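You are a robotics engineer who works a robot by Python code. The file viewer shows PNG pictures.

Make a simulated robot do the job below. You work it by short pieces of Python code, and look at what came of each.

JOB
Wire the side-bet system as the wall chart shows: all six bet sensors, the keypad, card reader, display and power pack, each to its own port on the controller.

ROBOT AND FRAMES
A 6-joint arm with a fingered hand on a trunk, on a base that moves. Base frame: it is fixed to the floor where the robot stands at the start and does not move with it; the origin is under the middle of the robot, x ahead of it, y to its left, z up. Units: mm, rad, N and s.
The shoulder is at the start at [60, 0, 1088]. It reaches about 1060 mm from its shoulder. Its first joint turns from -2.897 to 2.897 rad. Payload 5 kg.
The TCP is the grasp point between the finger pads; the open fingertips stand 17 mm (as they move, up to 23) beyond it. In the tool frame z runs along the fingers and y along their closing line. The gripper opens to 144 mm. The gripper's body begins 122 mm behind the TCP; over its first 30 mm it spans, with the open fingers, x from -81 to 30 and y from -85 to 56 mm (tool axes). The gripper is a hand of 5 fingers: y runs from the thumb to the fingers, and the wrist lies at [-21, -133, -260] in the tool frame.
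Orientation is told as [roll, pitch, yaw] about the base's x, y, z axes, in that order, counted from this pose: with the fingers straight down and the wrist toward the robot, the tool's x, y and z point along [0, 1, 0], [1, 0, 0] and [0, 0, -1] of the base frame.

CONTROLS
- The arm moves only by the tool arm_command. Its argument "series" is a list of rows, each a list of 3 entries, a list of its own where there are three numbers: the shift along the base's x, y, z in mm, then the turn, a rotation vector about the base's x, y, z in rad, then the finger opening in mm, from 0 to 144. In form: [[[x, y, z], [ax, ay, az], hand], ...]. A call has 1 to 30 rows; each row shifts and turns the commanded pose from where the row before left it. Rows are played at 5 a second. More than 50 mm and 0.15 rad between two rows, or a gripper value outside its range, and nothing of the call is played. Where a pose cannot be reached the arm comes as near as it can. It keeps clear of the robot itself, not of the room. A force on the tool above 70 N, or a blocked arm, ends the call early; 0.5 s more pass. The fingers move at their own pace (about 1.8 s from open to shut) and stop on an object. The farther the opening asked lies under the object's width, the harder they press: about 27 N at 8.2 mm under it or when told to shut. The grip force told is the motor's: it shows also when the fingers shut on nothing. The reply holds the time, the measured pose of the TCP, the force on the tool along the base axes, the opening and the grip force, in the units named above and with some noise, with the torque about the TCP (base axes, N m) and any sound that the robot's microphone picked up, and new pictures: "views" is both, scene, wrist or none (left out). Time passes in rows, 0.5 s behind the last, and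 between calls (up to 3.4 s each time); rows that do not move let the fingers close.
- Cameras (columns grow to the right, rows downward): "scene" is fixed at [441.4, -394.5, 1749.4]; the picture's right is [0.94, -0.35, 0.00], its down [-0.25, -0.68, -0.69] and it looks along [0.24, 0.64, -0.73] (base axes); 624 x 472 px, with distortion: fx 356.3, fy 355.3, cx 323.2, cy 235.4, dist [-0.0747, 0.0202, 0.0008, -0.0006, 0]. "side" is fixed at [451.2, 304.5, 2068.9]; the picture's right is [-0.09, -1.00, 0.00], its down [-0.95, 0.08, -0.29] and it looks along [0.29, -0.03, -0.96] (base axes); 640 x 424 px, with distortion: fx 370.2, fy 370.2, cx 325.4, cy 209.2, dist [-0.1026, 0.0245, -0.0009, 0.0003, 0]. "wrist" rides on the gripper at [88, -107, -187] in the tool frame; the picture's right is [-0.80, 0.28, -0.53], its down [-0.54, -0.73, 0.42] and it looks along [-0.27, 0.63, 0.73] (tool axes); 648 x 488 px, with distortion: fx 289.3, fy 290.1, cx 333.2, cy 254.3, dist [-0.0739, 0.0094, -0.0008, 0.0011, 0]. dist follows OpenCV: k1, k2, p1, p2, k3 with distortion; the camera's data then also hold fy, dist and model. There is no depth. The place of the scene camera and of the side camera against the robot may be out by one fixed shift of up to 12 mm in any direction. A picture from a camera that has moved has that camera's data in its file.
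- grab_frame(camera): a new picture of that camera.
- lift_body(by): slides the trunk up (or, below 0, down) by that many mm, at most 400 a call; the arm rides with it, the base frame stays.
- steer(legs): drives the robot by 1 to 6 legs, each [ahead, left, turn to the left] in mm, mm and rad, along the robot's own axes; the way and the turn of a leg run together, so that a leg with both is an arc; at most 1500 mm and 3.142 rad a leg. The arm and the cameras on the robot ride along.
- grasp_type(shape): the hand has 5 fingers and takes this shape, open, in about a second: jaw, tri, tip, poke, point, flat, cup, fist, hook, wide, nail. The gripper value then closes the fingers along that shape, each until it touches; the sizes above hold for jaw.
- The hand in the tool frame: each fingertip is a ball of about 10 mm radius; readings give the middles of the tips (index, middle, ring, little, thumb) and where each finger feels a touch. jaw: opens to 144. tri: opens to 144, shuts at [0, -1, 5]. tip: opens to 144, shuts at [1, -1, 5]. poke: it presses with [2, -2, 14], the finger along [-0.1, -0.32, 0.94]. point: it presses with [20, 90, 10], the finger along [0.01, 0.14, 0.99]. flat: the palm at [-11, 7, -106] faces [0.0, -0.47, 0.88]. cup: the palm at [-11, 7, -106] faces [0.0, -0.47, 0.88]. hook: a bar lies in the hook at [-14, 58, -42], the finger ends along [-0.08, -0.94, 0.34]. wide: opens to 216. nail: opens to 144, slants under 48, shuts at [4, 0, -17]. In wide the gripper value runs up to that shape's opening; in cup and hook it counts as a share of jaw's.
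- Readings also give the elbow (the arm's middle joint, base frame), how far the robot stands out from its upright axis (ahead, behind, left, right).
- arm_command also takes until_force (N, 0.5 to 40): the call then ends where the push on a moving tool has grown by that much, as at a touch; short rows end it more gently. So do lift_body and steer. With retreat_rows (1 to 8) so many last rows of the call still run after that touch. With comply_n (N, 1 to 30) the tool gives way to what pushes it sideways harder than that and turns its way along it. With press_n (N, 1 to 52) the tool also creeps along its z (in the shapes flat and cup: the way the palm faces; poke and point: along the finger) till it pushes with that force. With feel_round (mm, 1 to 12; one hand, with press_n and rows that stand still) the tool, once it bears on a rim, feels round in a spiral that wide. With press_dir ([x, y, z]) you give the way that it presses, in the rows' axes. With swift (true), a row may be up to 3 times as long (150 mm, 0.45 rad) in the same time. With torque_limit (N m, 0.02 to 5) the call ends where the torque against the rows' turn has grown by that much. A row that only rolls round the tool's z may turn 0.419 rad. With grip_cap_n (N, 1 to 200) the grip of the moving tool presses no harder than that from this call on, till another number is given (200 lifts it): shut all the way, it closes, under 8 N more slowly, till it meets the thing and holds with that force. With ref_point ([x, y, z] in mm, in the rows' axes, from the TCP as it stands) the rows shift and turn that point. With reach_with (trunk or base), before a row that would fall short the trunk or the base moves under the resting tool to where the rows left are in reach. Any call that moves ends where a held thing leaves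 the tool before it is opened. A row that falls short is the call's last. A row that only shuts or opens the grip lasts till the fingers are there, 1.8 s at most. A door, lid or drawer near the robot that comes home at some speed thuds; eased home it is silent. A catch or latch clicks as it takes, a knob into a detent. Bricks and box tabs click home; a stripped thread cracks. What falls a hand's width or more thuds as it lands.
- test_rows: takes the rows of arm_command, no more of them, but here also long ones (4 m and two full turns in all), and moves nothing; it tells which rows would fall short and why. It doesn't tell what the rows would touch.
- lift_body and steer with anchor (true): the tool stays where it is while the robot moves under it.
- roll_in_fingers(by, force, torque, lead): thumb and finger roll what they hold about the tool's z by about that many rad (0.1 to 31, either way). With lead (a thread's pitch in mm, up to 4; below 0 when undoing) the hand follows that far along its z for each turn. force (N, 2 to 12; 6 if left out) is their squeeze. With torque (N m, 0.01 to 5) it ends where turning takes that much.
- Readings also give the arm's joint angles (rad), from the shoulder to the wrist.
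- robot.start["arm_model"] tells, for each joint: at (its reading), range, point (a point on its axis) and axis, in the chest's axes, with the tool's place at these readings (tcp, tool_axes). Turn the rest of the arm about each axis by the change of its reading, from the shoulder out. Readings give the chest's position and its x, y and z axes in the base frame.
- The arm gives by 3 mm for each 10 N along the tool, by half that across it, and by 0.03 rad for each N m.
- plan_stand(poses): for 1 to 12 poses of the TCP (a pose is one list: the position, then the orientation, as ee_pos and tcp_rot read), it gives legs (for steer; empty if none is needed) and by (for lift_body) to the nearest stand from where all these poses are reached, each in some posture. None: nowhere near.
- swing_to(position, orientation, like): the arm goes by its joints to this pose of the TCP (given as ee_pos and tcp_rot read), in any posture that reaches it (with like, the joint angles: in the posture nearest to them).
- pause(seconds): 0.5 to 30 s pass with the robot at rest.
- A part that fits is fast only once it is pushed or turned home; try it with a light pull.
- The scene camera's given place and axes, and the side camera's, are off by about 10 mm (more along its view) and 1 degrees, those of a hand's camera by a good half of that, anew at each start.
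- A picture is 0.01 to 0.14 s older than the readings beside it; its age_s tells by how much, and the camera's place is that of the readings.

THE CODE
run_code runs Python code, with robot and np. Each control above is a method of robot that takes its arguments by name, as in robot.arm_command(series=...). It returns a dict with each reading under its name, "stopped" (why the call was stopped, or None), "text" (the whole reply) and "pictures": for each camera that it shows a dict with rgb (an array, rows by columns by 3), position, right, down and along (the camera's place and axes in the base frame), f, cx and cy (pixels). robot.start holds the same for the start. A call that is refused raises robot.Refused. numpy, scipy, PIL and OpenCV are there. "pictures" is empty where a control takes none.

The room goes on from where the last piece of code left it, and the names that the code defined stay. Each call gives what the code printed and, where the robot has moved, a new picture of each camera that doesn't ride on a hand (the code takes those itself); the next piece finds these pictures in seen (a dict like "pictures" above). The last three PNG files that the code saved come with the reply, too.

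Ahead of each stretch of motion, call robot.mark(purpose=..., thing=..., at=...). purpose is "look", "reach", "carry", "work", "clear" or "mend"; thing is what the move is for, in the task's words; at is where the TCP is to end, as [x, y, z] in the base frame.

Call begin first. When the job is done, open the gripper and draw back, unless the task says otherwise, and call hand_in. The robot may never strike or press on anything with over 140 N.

Request:
begin()

```text
The code runs in /workdir/runs/start0.
time: 0.0
ee_pos: [485.4, -190.4, 1121.3]
tcp_rot: [-0.001, -0.001, -0.002]
wrist_force: [-0.5, 0.5, 0.4]
torque: [0.0, 0.0, -0.01]
gripper_width: 143.8
grip_force: 0.0
shape: jaw
fingertips: [[9.3, 81.0, 4.8], [-15.5, 81.8, 5.9], [-39.1, 82.4, 0.3], [-61.3, 81.3, -26.3], [-0.3, -82.6, 2.9]]
joint angles: [0.628, -0.244, 0.0, 2.056, 0.23, 0.986, -1.129]
elbow: [22.4, 25.6, 1442.3]
trunk travel left (down, up): [-497.0, 93.0]
robot x, y, heading: [3.4, -0.2, 0.002]
stands out: [593.0, 319.0, 319.0, 319.0]
chest position: [1.0, -0.4, 1088.1]
chest axes: [[1.0, 0.0, -0.0003], [0.0, 1.0, 0.0], [0.0003, 0.0, 1.0]]
at 0 s; pictures: scene, side
```

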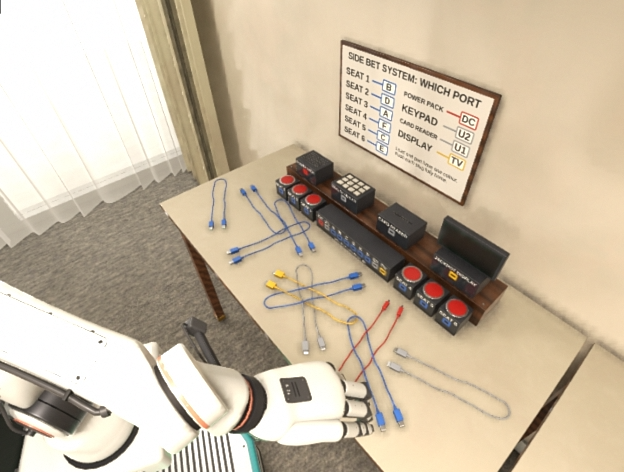

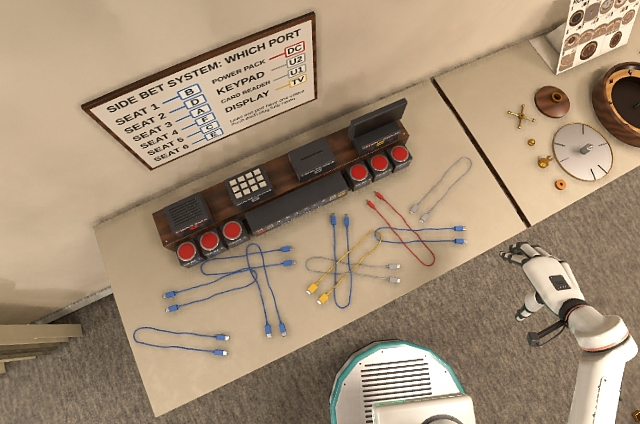

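```python
import cv2, json
from PIL import Image
print(robot.start.keys())
for k,v in robot.start.items():
    if k not in ('pictures','text'): print(k, v)
for n,p in robot.start['pictures'].items():
    print(n, {k:v for k,v in p.items() if k!='rgb'})
def save(img,name,s=1,box=None):
    if box is not None:
        img=img[box[1]:box[3],box[0]:box[2]]
    im=cv2.resize(np.ascontiguousarray(img),None,fx=s,fy=s,interpolation=cv2.INTER_CUBIC)
    Image.fromarray(im).save(name)
P=robot.start['pictures']
save(P['scene']['rgb'],'a.png',4,(190,120,530,440))
save(P['side']['rgb'],'b.png',4,(120,80,490,380))
w=robot.grab_frame(camera='wrist')
print(w.keys())
print({k:v for k,v in w['pictures']['wrist'].items() if k!='rgb'})
save(w['pictures']['wrist']['rgb'],'c.png',2)
```

```text
dict_keys(['stopped', 'text', 'time', 'ee_pos', 'tcp_rot', 'wrist_force', 'torque', 'gripper_width', 'grip_force', 'shape', 'fingertips', 'joint angles', 'elbow', 'trunk travel left (down, up)', 'robot x, y, heading', 'stands out', 'chest position', 'chest axes', 'pictures', 'arm_model'])
stopped None
time 0.0
ee_pos [485.4, -190.4, 1121.3]
tcp_rot [-0.001, -0.001, -0.002]
wrist_force [-0.5, 0.5, 0.4]
torque [0.0, 0.0, -0.01]
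gripper_width 143.8
grip_force 0.0
shape jaw
fingertips [[9.3, 81.0, 4.8], [-15.5, 81.8, 5.9], [-39.1, 82.4, 0.3], [-61.3, 81.3, -26.3], [-0.3, -82.6, 2.9]]
joint angles [0.628, -0.244, 0.0, 2.056, 0.23, 0.986, -1.129]
elbow [22.4, 25.6, 1442.3]
trunk travel left (down, up) [-497.0, 93.0]
robot x, y, heading [3.4, -0.2, 0.002]
stands out [593.0, 319.0, 319.0, 319.0]
chest position [1.0, -0.4, 1088.1]
chest axes [[1.0, 0.0, -0.0003], [0.0, 1.0, 0.0], [0.0003, 0.0, 1.0]]
arm_model {'at': [0.62779, -0.244, 0.0, 2.0567, 0.22951, 0.98576, -1.1294], 'range': [[-2.86234, 2.86234], [-1.46608, 2.05949], [0.0, 0.0], [0.03491, 2.56563], [-2.86234, 2.86234], [-2.86234, 2.86234], [-3.00197, 3.00197]], 'point': [[59.7, 0.0, -171.4], [59.6, 0.0, 0.3], [38.9, 15.0, 103.2], [21.1, 27.9, 353.0], [131.9, -52.5, 359.5], [351.1, -211.6, 292.8], [393.2, -211.6, 236.9]], 'axis': [[0.0003, 0.0, -1.0], [0.5874, 0.8093, 0.0002], [0.0, 0.0, 0.0], [0.5874, 0.8093, 0.0002], [0.7858, -0.5703, -0.2393], [0.9265, 0.3694, 0.0718], [0.6019, -0.0003, -0.7986]], 'slides': [False, False, False, False, False, False, False], 'tcp': [484.4, -190.4, 32.6], 'tool_axes': [[0.0005, 1.0, -0.0001], [1.0, -0.0005, 0.0001], [0.0001, -0.0001, -1.0]]}
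scene {'position': array([ 441.4, -394.5, 1749.4]), 'right': array([ 0.9366, -0.3505,  0.    ]), 'down': array([-0.2542, -0.6793, -0.6884]), 'along': array([ 0.2413,  0.6447, -0.7253]), 'f': 356.3, 'cx': 323.2, 'cy': 235.4, 'fy': 355.3, 'dist': array([-0.0747,  0.0202,  0.0008, -0.0006,  0.    ]), 'model': 'radial', 'age_s': 0.049}
wrist {'position': array([ 378.2, -101.5, 1308.4]), 'right': array([ 0.2845, -0.7958,  0.5346]), 'down': array([-0.7261, -0.543 , -0.4219]), 'along': array([ 0.6261, -0.2681, -0.7323]), 'f': 289.3, 'cx': 333.2, 'cy': 254.3, 'fy': 290.1, 'dist': array([-0.0739,  0.0094, -0.0008,  0.0011,  0.    ]), 'model': 'radial', 'age_s': 0.052}
side {'position': array([ 451.2,  304.5, 2068.9]), 'right': array([-0.0859, -0.9963,  0.    ]), 'down': array([-0.9522,  0.0821, -0.2943]), 'along': array([ 0.2932, -0.0253, -0.9557]), 'f': 370.2, 'cx': 325.4, 'cy': 209.2, 'fy': 370.2, 'dist': array([-0.1026,  0.0245, -0.0009,  0.0003,  0.    ]), 'model': 'radial', 'age_s': 0.027}
dict_keys(['stopped', 'text', 'taken', 'pictures'])
{'position': array([ 378.2, -101.5, 1308.4]), 'right': array([ 0.2845, -0.7958,  0.5346]), 'down': array([-0.7261, -0.543 , -0.4219]), 'along': array([ 0.6261, -0.2681, -0.7323]), 'f': 289.3, 'cx': 333.2, 'cy': 254.3, 'fy': 290.1, 'dist': array([-0.0739,  0.0094, -0.0008,  0.0011,  0.    ]), 'model': 'radial', 'age_s': 0.052}
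at 0 s; pictures: a.png, b.png, c.png
```

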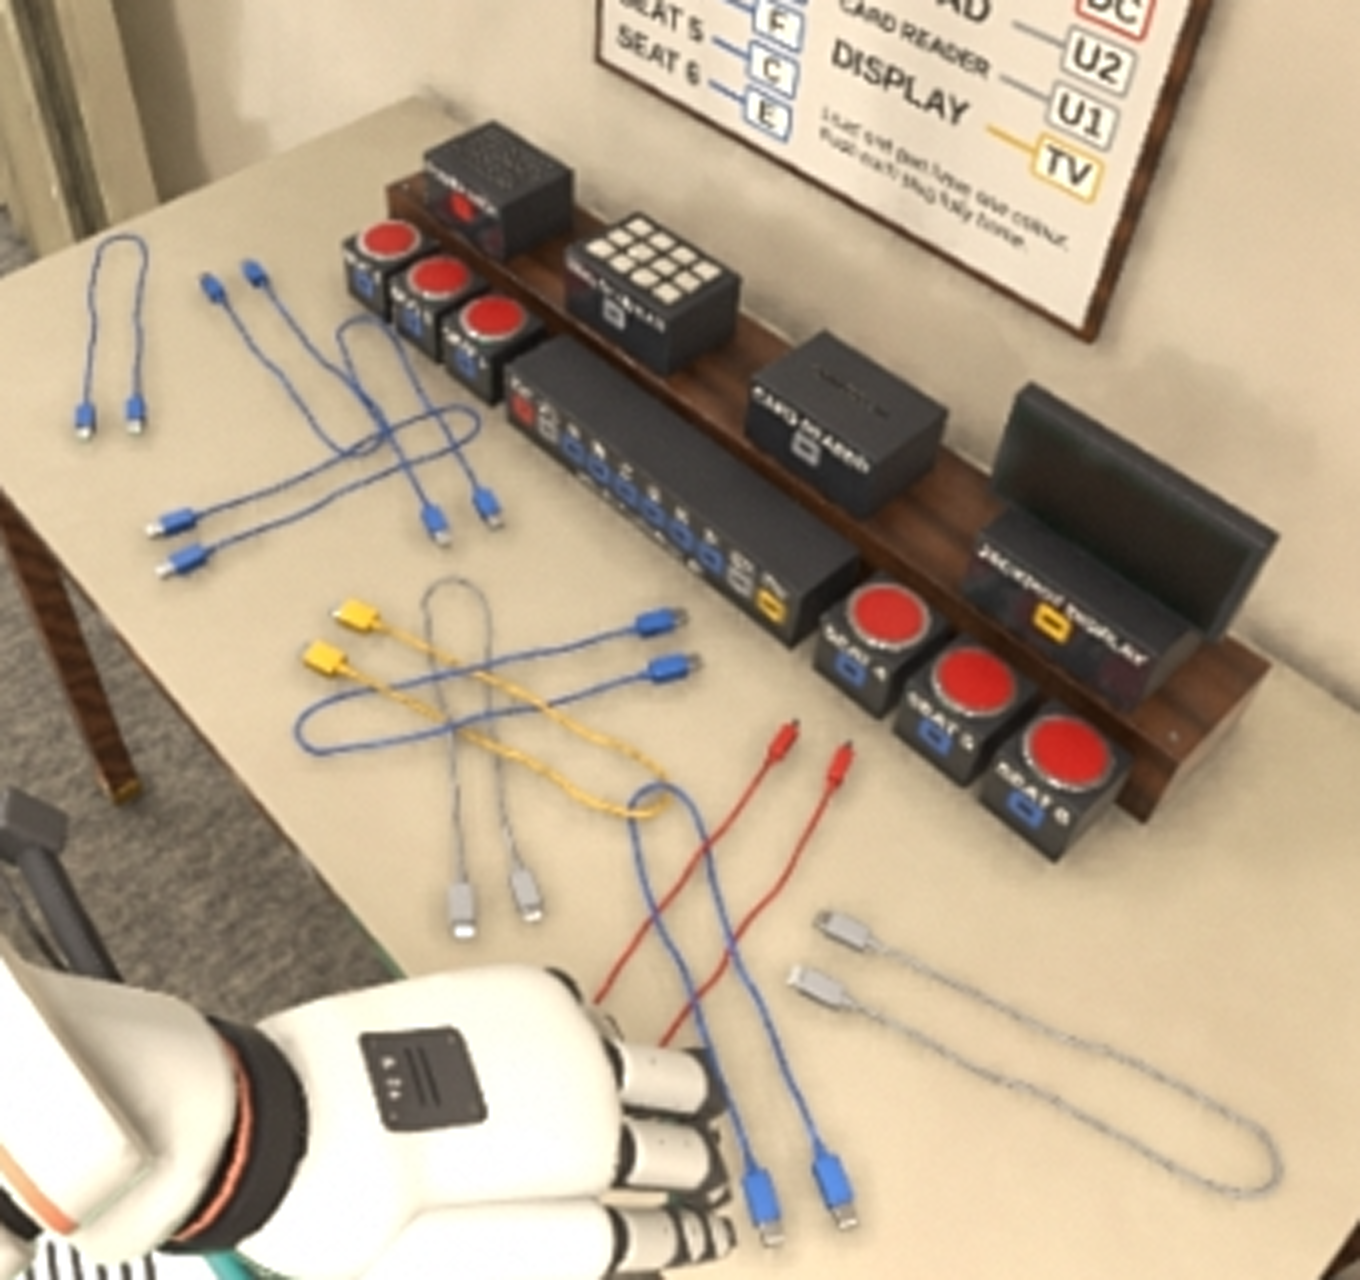

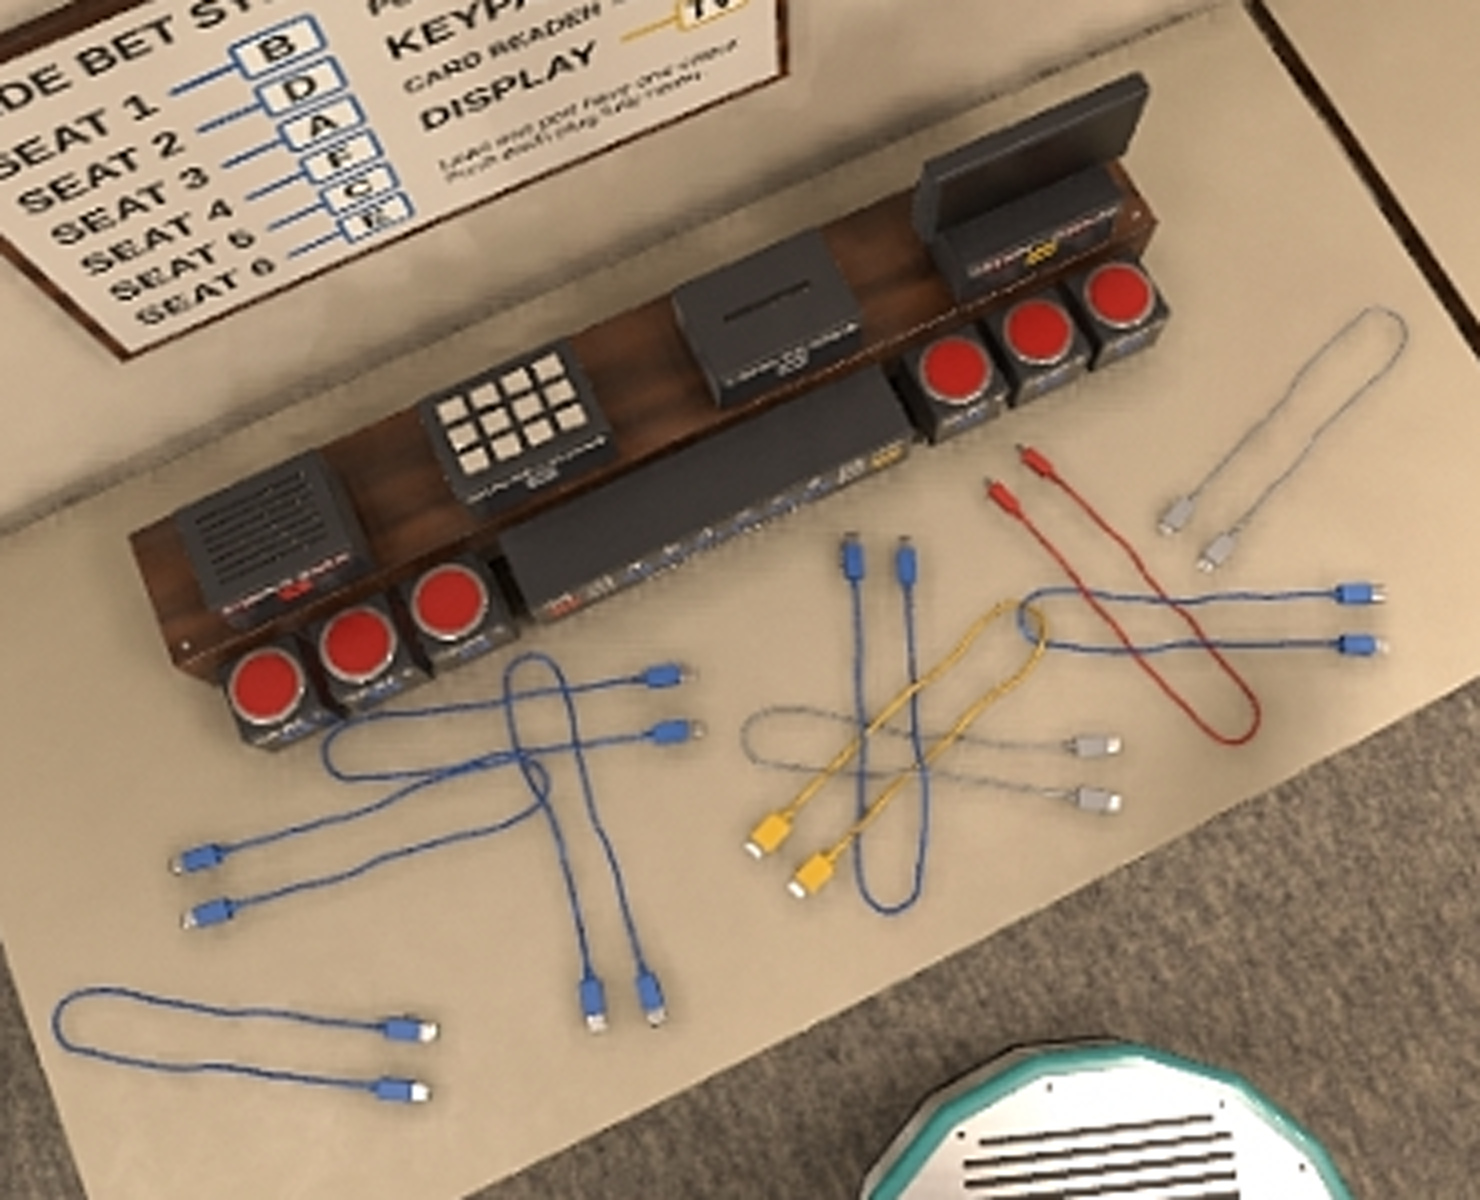

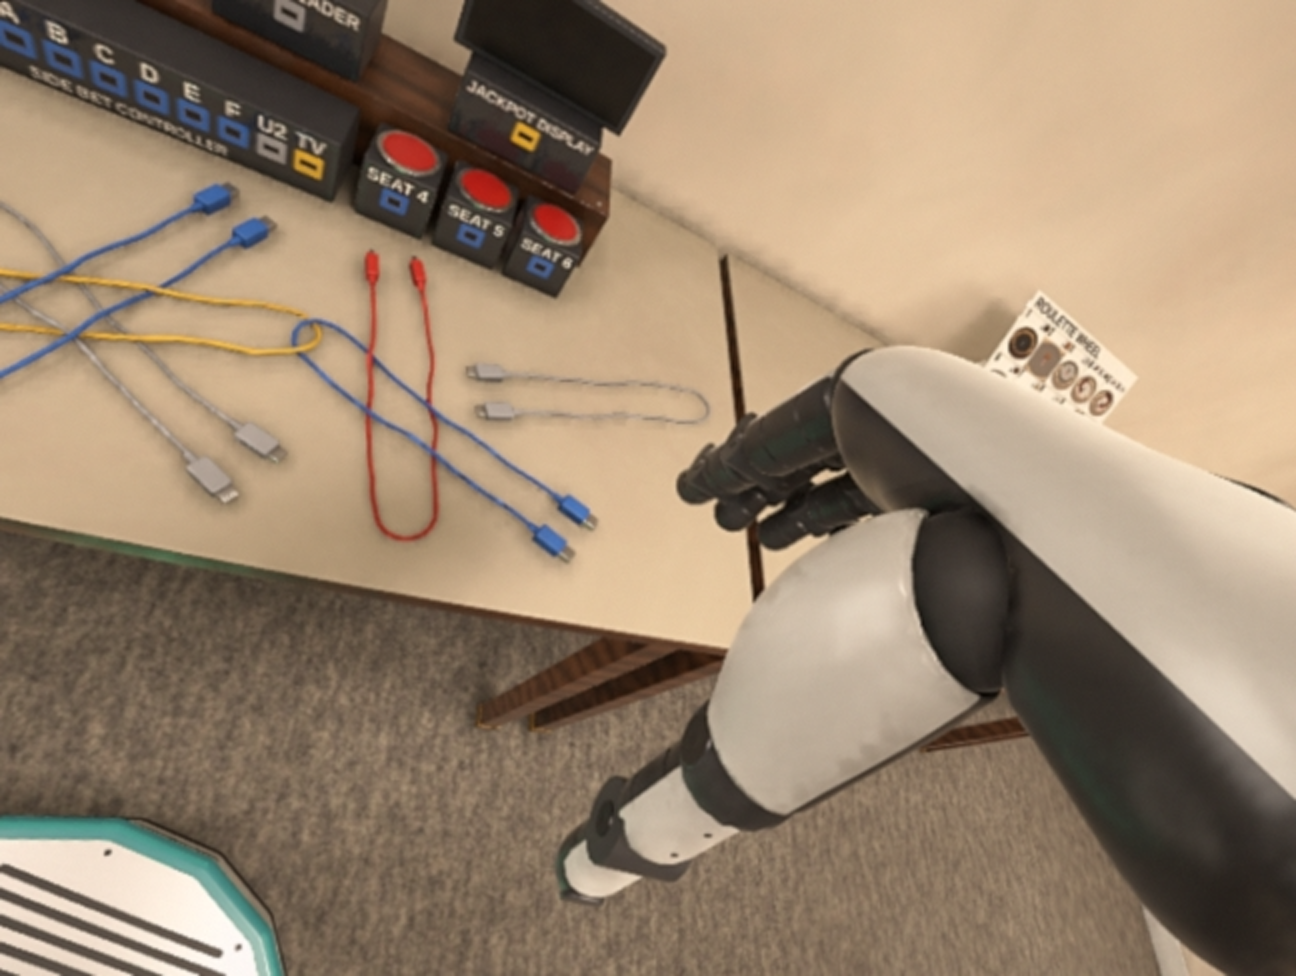

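```python
def grab(cam,n=6):
    ims=[];ps=[]
    for i in range(n):
        p=robot.grab_frame(camera=cam)['pictures'][cam]
        ims.append(p['rgb'].astype(np.float32));ps.append(p)
    q=dict(ps[-1]); q['rgb']=np.clip(np.mean(ims,0)+.5,0,255).astype(np.uint8)
    for k in ('position','right','down','along'):
        q[k]=np.mean([p[k] for p in ps],0)
    return q
import time
t=time.time()
S0=grab('scene',8);D0=grab('side',8);W0=grab('wrist',8)
print(time.time()-t)
def Kof(c): return np.array([[c['f'],0,c['cx']],[0,c['fy'],c['cy']],[0,0,1.]])
def Rof(c):
    R=np.array([c['right'],c['down'],c['along']]); u,s,vt=np.linalg.svd(R); return u@vt
def ray(c,uv):
    n=cv2.undistortPointsIter(np.array([[uv]],float),Kof(c),np.array(c['dist'],float),None,None,(3,50,1e-9))[0,0]
    d=Rof(c).T@np.array([n[0],n[1],1]); return d/np.linalg.norm(d)
def proj(c,X):
    X=np.atleast_2d(np.array(X,float)); Y=(X-c['position'])@Rof(c).T
    uv,_=cv2.projectPoints(Y,np.zeros(3),np.zeros(3),Kof(c),np.array(c['dist'],float)); return uv[:,0]
def onz(c,uv,z):
    d=ray(c,uv); return c['position']+d*(z-c['position'][2])/d[2]
def tri(obs):
    A=np.zeros((3,3));b=np.zeros(3)
    for c,uv in obs:
        d=ray(c,uv);M=np.eye(3)-np.outer(d,d);A+=M;b+=M@c['position']
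    X=np.linalg.solve(A,b)
    return X,[np.round(proj(c,X)[0]-uv,1) for c,uv in obs]
def zoom(c,name,box,s,grid=10):
    img=c['rgb'] if isinstance(c,dict) else c
    im=cv2.resize(np.ascontiguousarray(img[box[1]:box[3],box[0]:box[2]]),None,fx=s,fy=s,interpolation=cv2.INTER_CUBIC)
    if grid:
        for x in range((box[0]//grid+1)*grid,box[2],grid):
            X=int((x-box[0]+.5)*s); cv2.line(im,(X,0),(X,8),(0,255,0),1); 
            if (x//grid)%2==0: cv2.putText(im,str(x),(X-12,20),0,.4,(0,255,0),1)
        for y in range((box[1]//grid+1)*grid,box[3],grid):
            Y=int((y-box[1]+.5)*s); cv2.line(im,(0,Y),(8,Y),(0,255,0),1)
            if (y//grid)%2==0: cv2.putText(im,str(y),(10,Y+4),0,.4,(0,255,0),1)
    Image.fromarray(im).save(name)
zoom(S0,'a.png',(270,140,510,340),6)
zoom(W0,'b.png',(0,0,370,290),4)
zoom(S0,'c.png',(330,30,510,210),6,0)
```

```text
10.963612794876099
at 0 s; pictures: a.png, b.png, c.png
```

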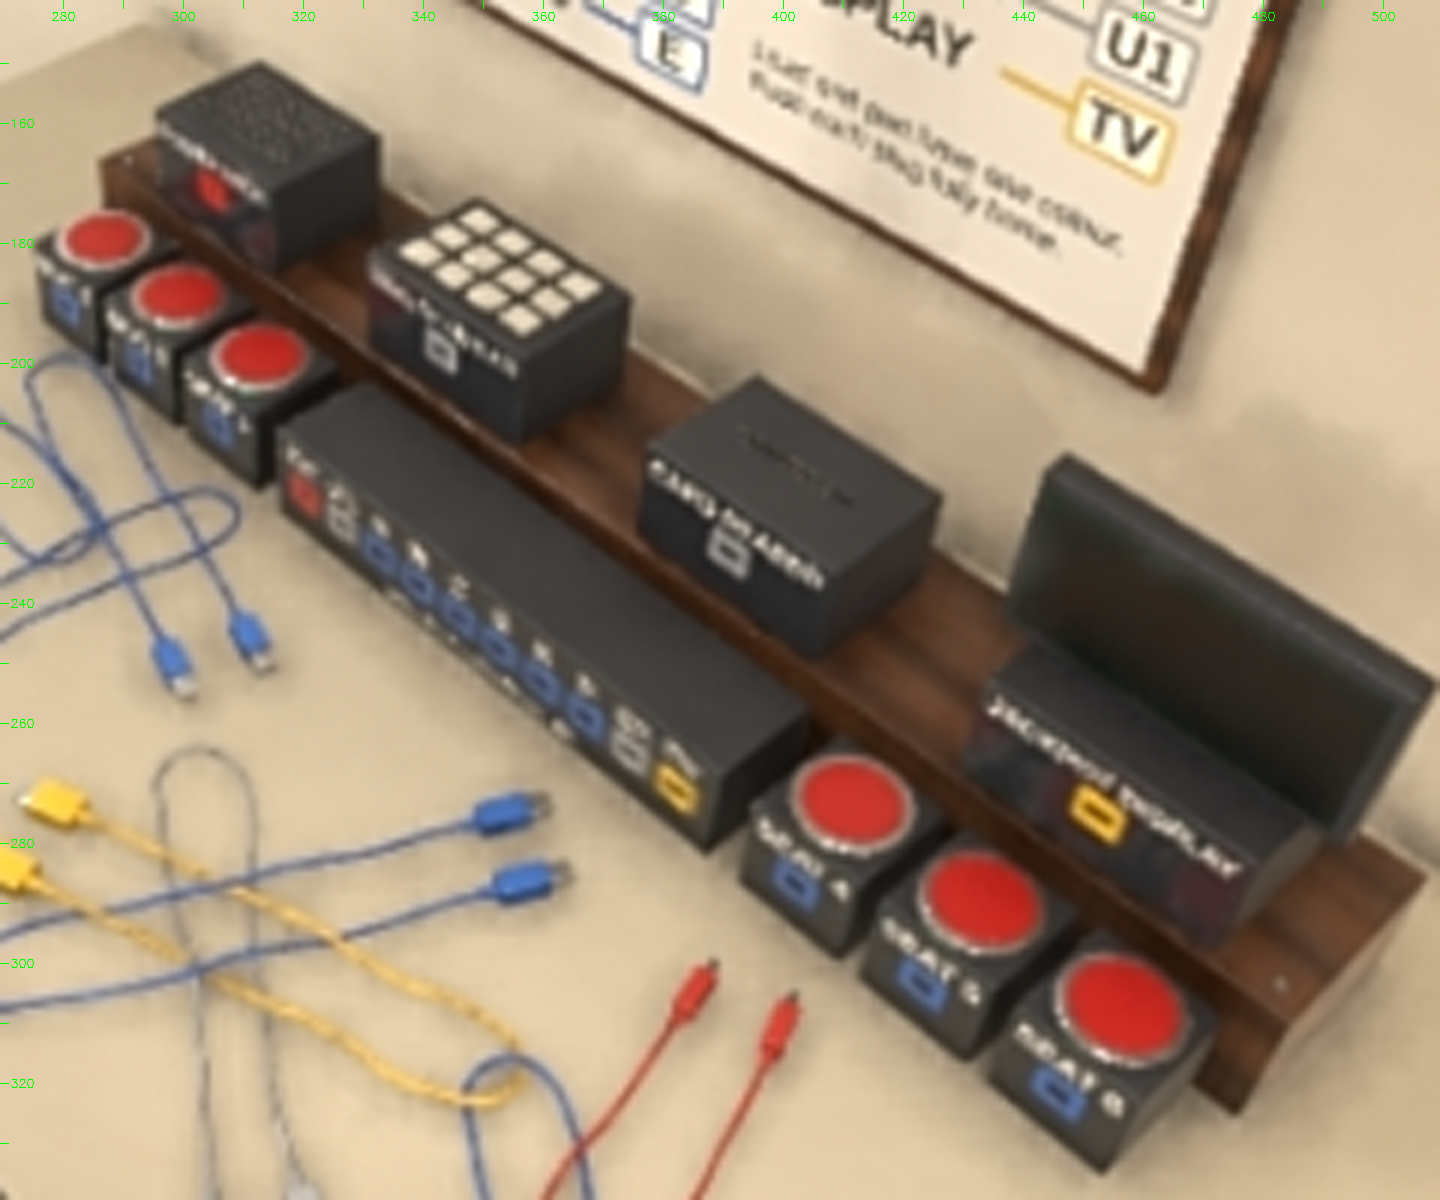

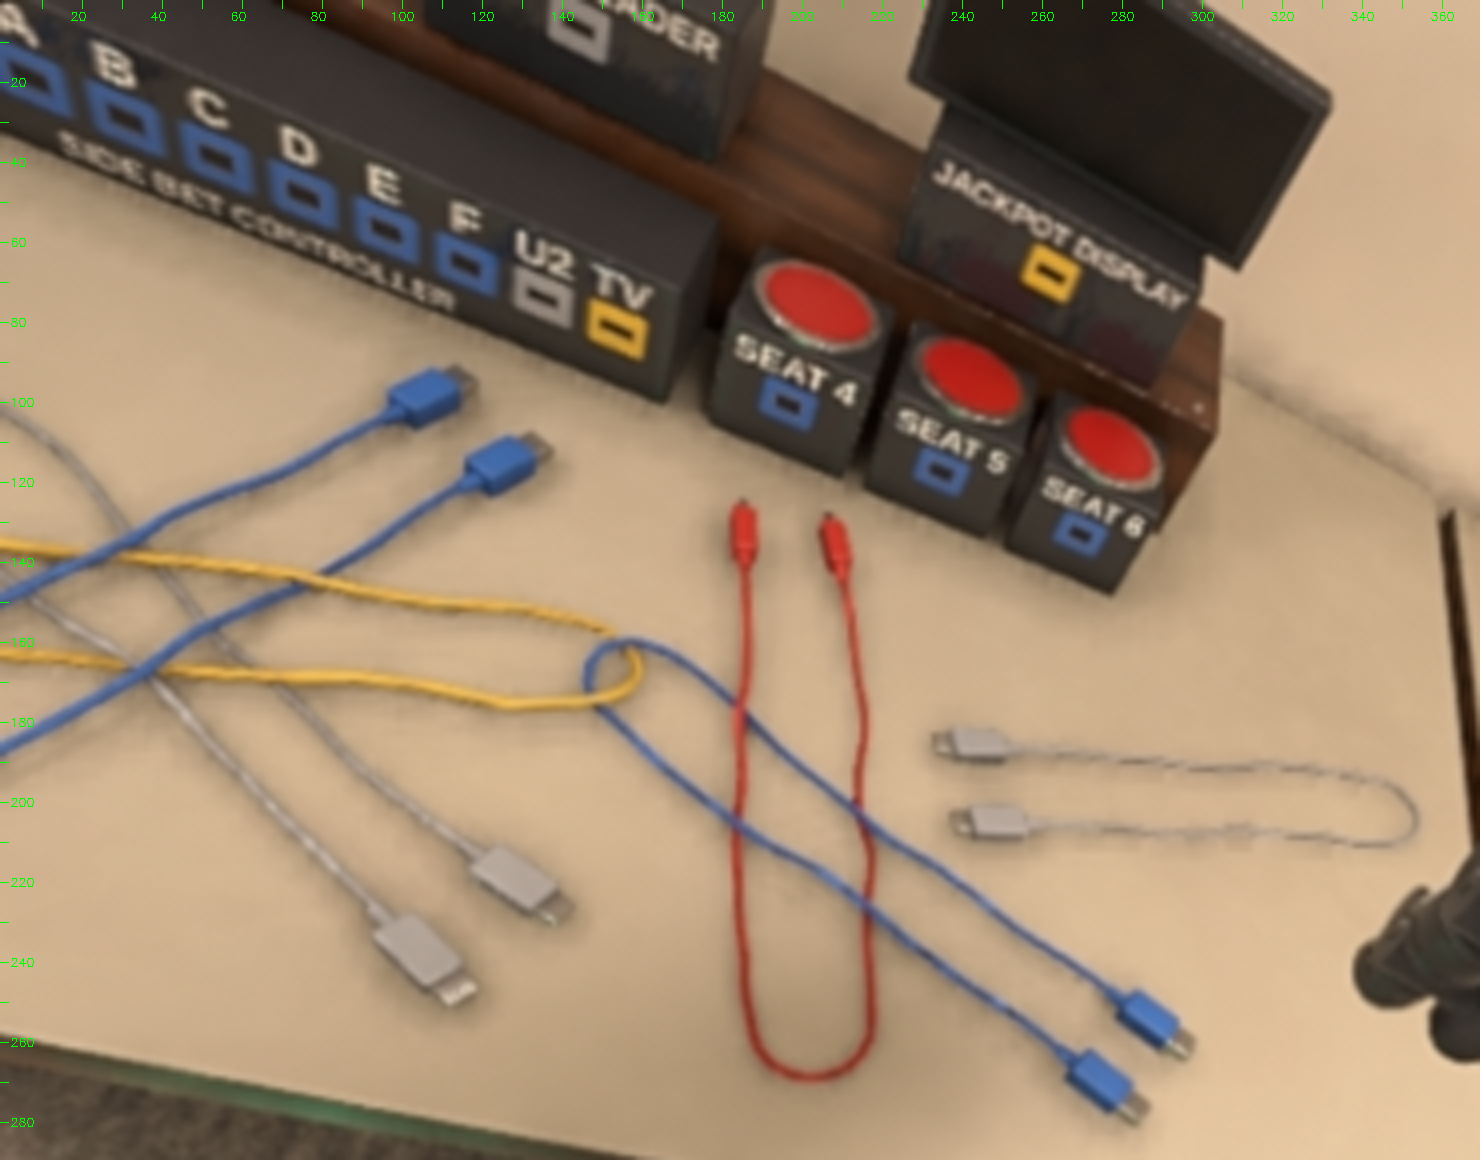

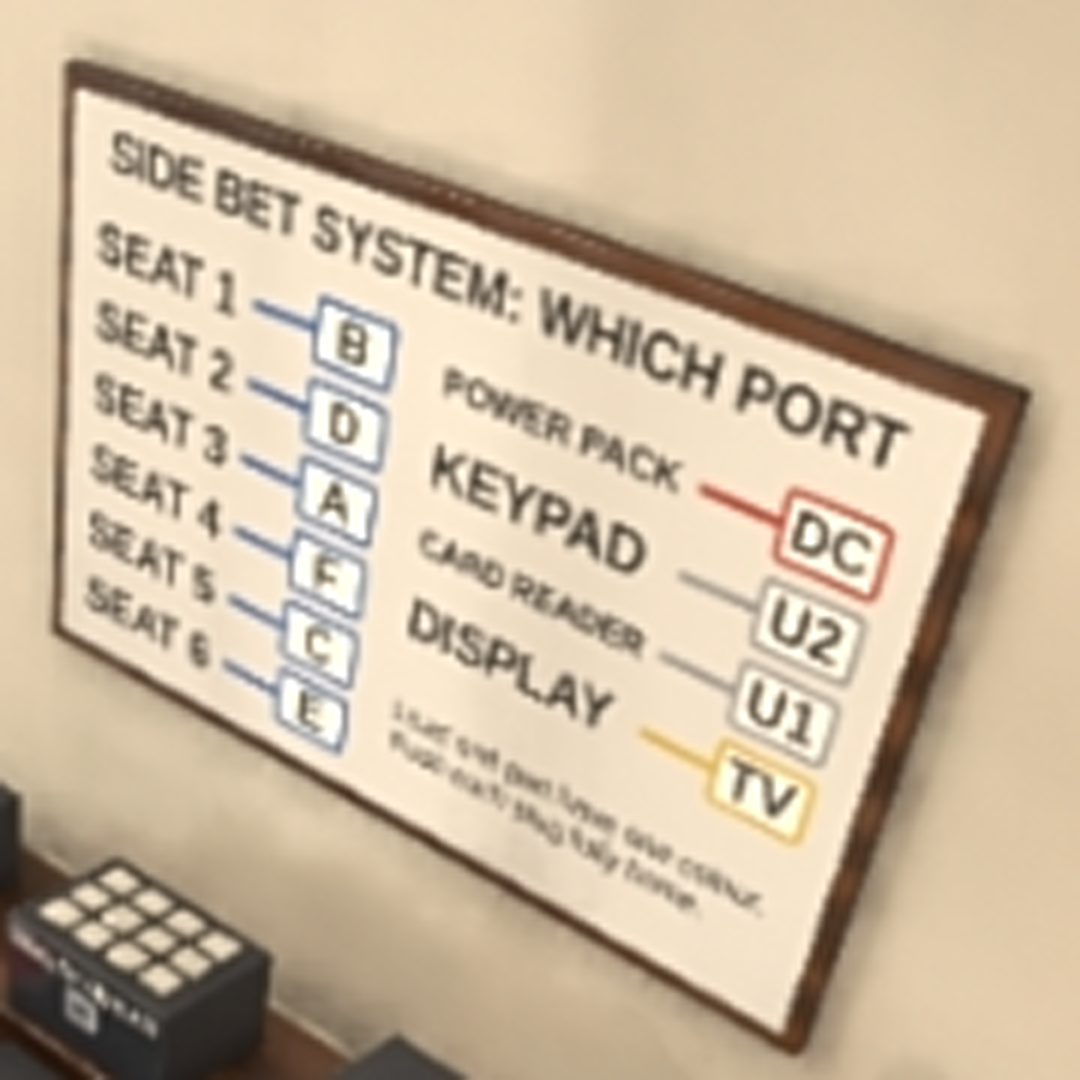

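```python
from scipy import ndimage as ndi
def cmask(img,col):
    f=img.astype(float); r,g,b=f[...,0],f[...,1],f[...,2]
    if col=='blue': return (b-r>25)
    if col=='red': return (r-g>70)&(r>1.9*g)
    if col=='yellow': return (r-b>115)&(g-b>75)
def blobs(c,col,op=3,minA=8):
    m=cmask(c['rgb'],col)
    if op: m=ndi.binary_opening(m,np.ones((op,op)))
    L,n=ndi.label(m); out=[]
    for i in range(1,n+1):
        y,x=np.nonzero(L==i)
        if len(x)>=minA: out.append((round(x.mean(),1),round(y.mean(),1),len(x)))
    return out
for n,c in (('S',S0),('D',D0),('W',W0)):
    for col in ('blue','red','yellow'):
        print(n,col,[tuple(float(v) for v in b) for b in blobs(c,col)])
zoom(D0,'a.png',(120,180,320,370),7)
zoom(D0,'b.png',(290,140,490,320),7)
```

```text
S blue [(253.1, 187.9, 21.0), (243.0, 191.9, 20.0), (223.4, 221.9, 19.0), (210.6, 223.1, 19.0), (310.9, 245.0, 29.0), (347.0, 243.0, 9.0), (298.0, 249.1, 30.0), (234.3, 249.8, 34.0), (360.0, 253.0, 19.0), (236.4, 259.2, 39.0), (367.5, 259.0, 24.0), (352.9, 275.4, 48.0), (356.1, 286.6, 55.0), (402.2, 286.9, 32.0), (423.3, 303.6, 39.0), (445.9, 321.7, 47.0), (397.4, 414.2, 100.0), (379.6, 418.3, 100.0), (251.4, 451.9, 291.0)]
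S red [(304.9, 171.1, 21.0), (287.0, 179.1, 67.0), (299.7, 188.5, 83.0), (313.1, 198.6, 90.0), (411.6, 273.1, 172.0), (433.5, 289.5, 206.0), (456.8, 307.3, 235.0), (385.5, 305.0, 28.0), (399.2, 311.6, 29.0)]
S yellow [(279.6, 273.4, 51.0), (452.6, 275.1, 41.0), (271.4, 284.2, 57.0)]
D blue [(332.9, 220.4, 35.0), (346.2, 221.3, 34.0), (458.2, 228.0, 39.0), (458.6, 240.5, 31.0), (284.9, 248.7, 37.0), (287.0, 262.6, 41.0), (170.5, 294.0, 41.0), (173.1, 307.6, 42.0), (281.9, 327.2, 38.0), (267.5, 328.6, 46.0), (220.1, 337.0, 40.0), (353.0, 374.2, 523.0), (218.0, 352.0, 43.0), (459.0, 385.5, 32.0)]
D red [(399.5, 153.1, 151.0), (379.2, 162.2, 156.0), (358.4, 171.7, 162.0), (380.0, 196.0, 19.0), (370.5, 204.5, 24.0), (231.8, 229.9, 180.0), (209.0, 240.4, 180.0), (186.0, 251.0, 185.0)]
D yellow [(543.0, 163.5, 20.0), (312.8, 287.1, 53.0), (323.6, 297.4, 51.0)]
W blue [(8.3, 19.5, 175.0), (31.1, 29.1, 178.0), (53.8, 38.8, 165.0), (75.2, 47.9, 158.0), (96.4, 56.9, 153.0), (116.3, 65.4, 146.0), (105.0, 99.2, 190.0), (196.5, 100.5, 113.0), (123.8, 116.1, 188.0), (235.0, 117.5, 100.0), (269.8, 133.0, 92.0), (34.0, 133.5, 16.0), (7.9, 145.6, 60.0), (52.0, 156.0, 9.0), (32.6, 169.0, 33.0), (13.0, 180.0, 23.0), (1.0, 186.0, 9.0), (286.0, 253.6, 132.0), (274.1, 269.3, 151.0), (74.9, 430.5, 1642.0)]
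W red [(204.3, 75.4, 342.0), (242.6, 93.9, 312.0), (277.2, 110.7, 262.0), (185.5, 133.7, 89.0), (208.7, 136.6, 84.0)]
W yellow [(263.2, 65.2, 44.0), (261.3, 70.8, 34.0), (153.7, 78.8, 45.0), (157.0, 86.0, 15.0), (4.0, 136.0, 9.0), (3.0, 163.0, 9.0), (56.5, 168.0, 12.0), (75.5, 169.0, 12.0), (91.0, 169.0, 9.0), (125.0, 175.0, 9.0)]
at 0 s; pictures: a.png, b.png
```

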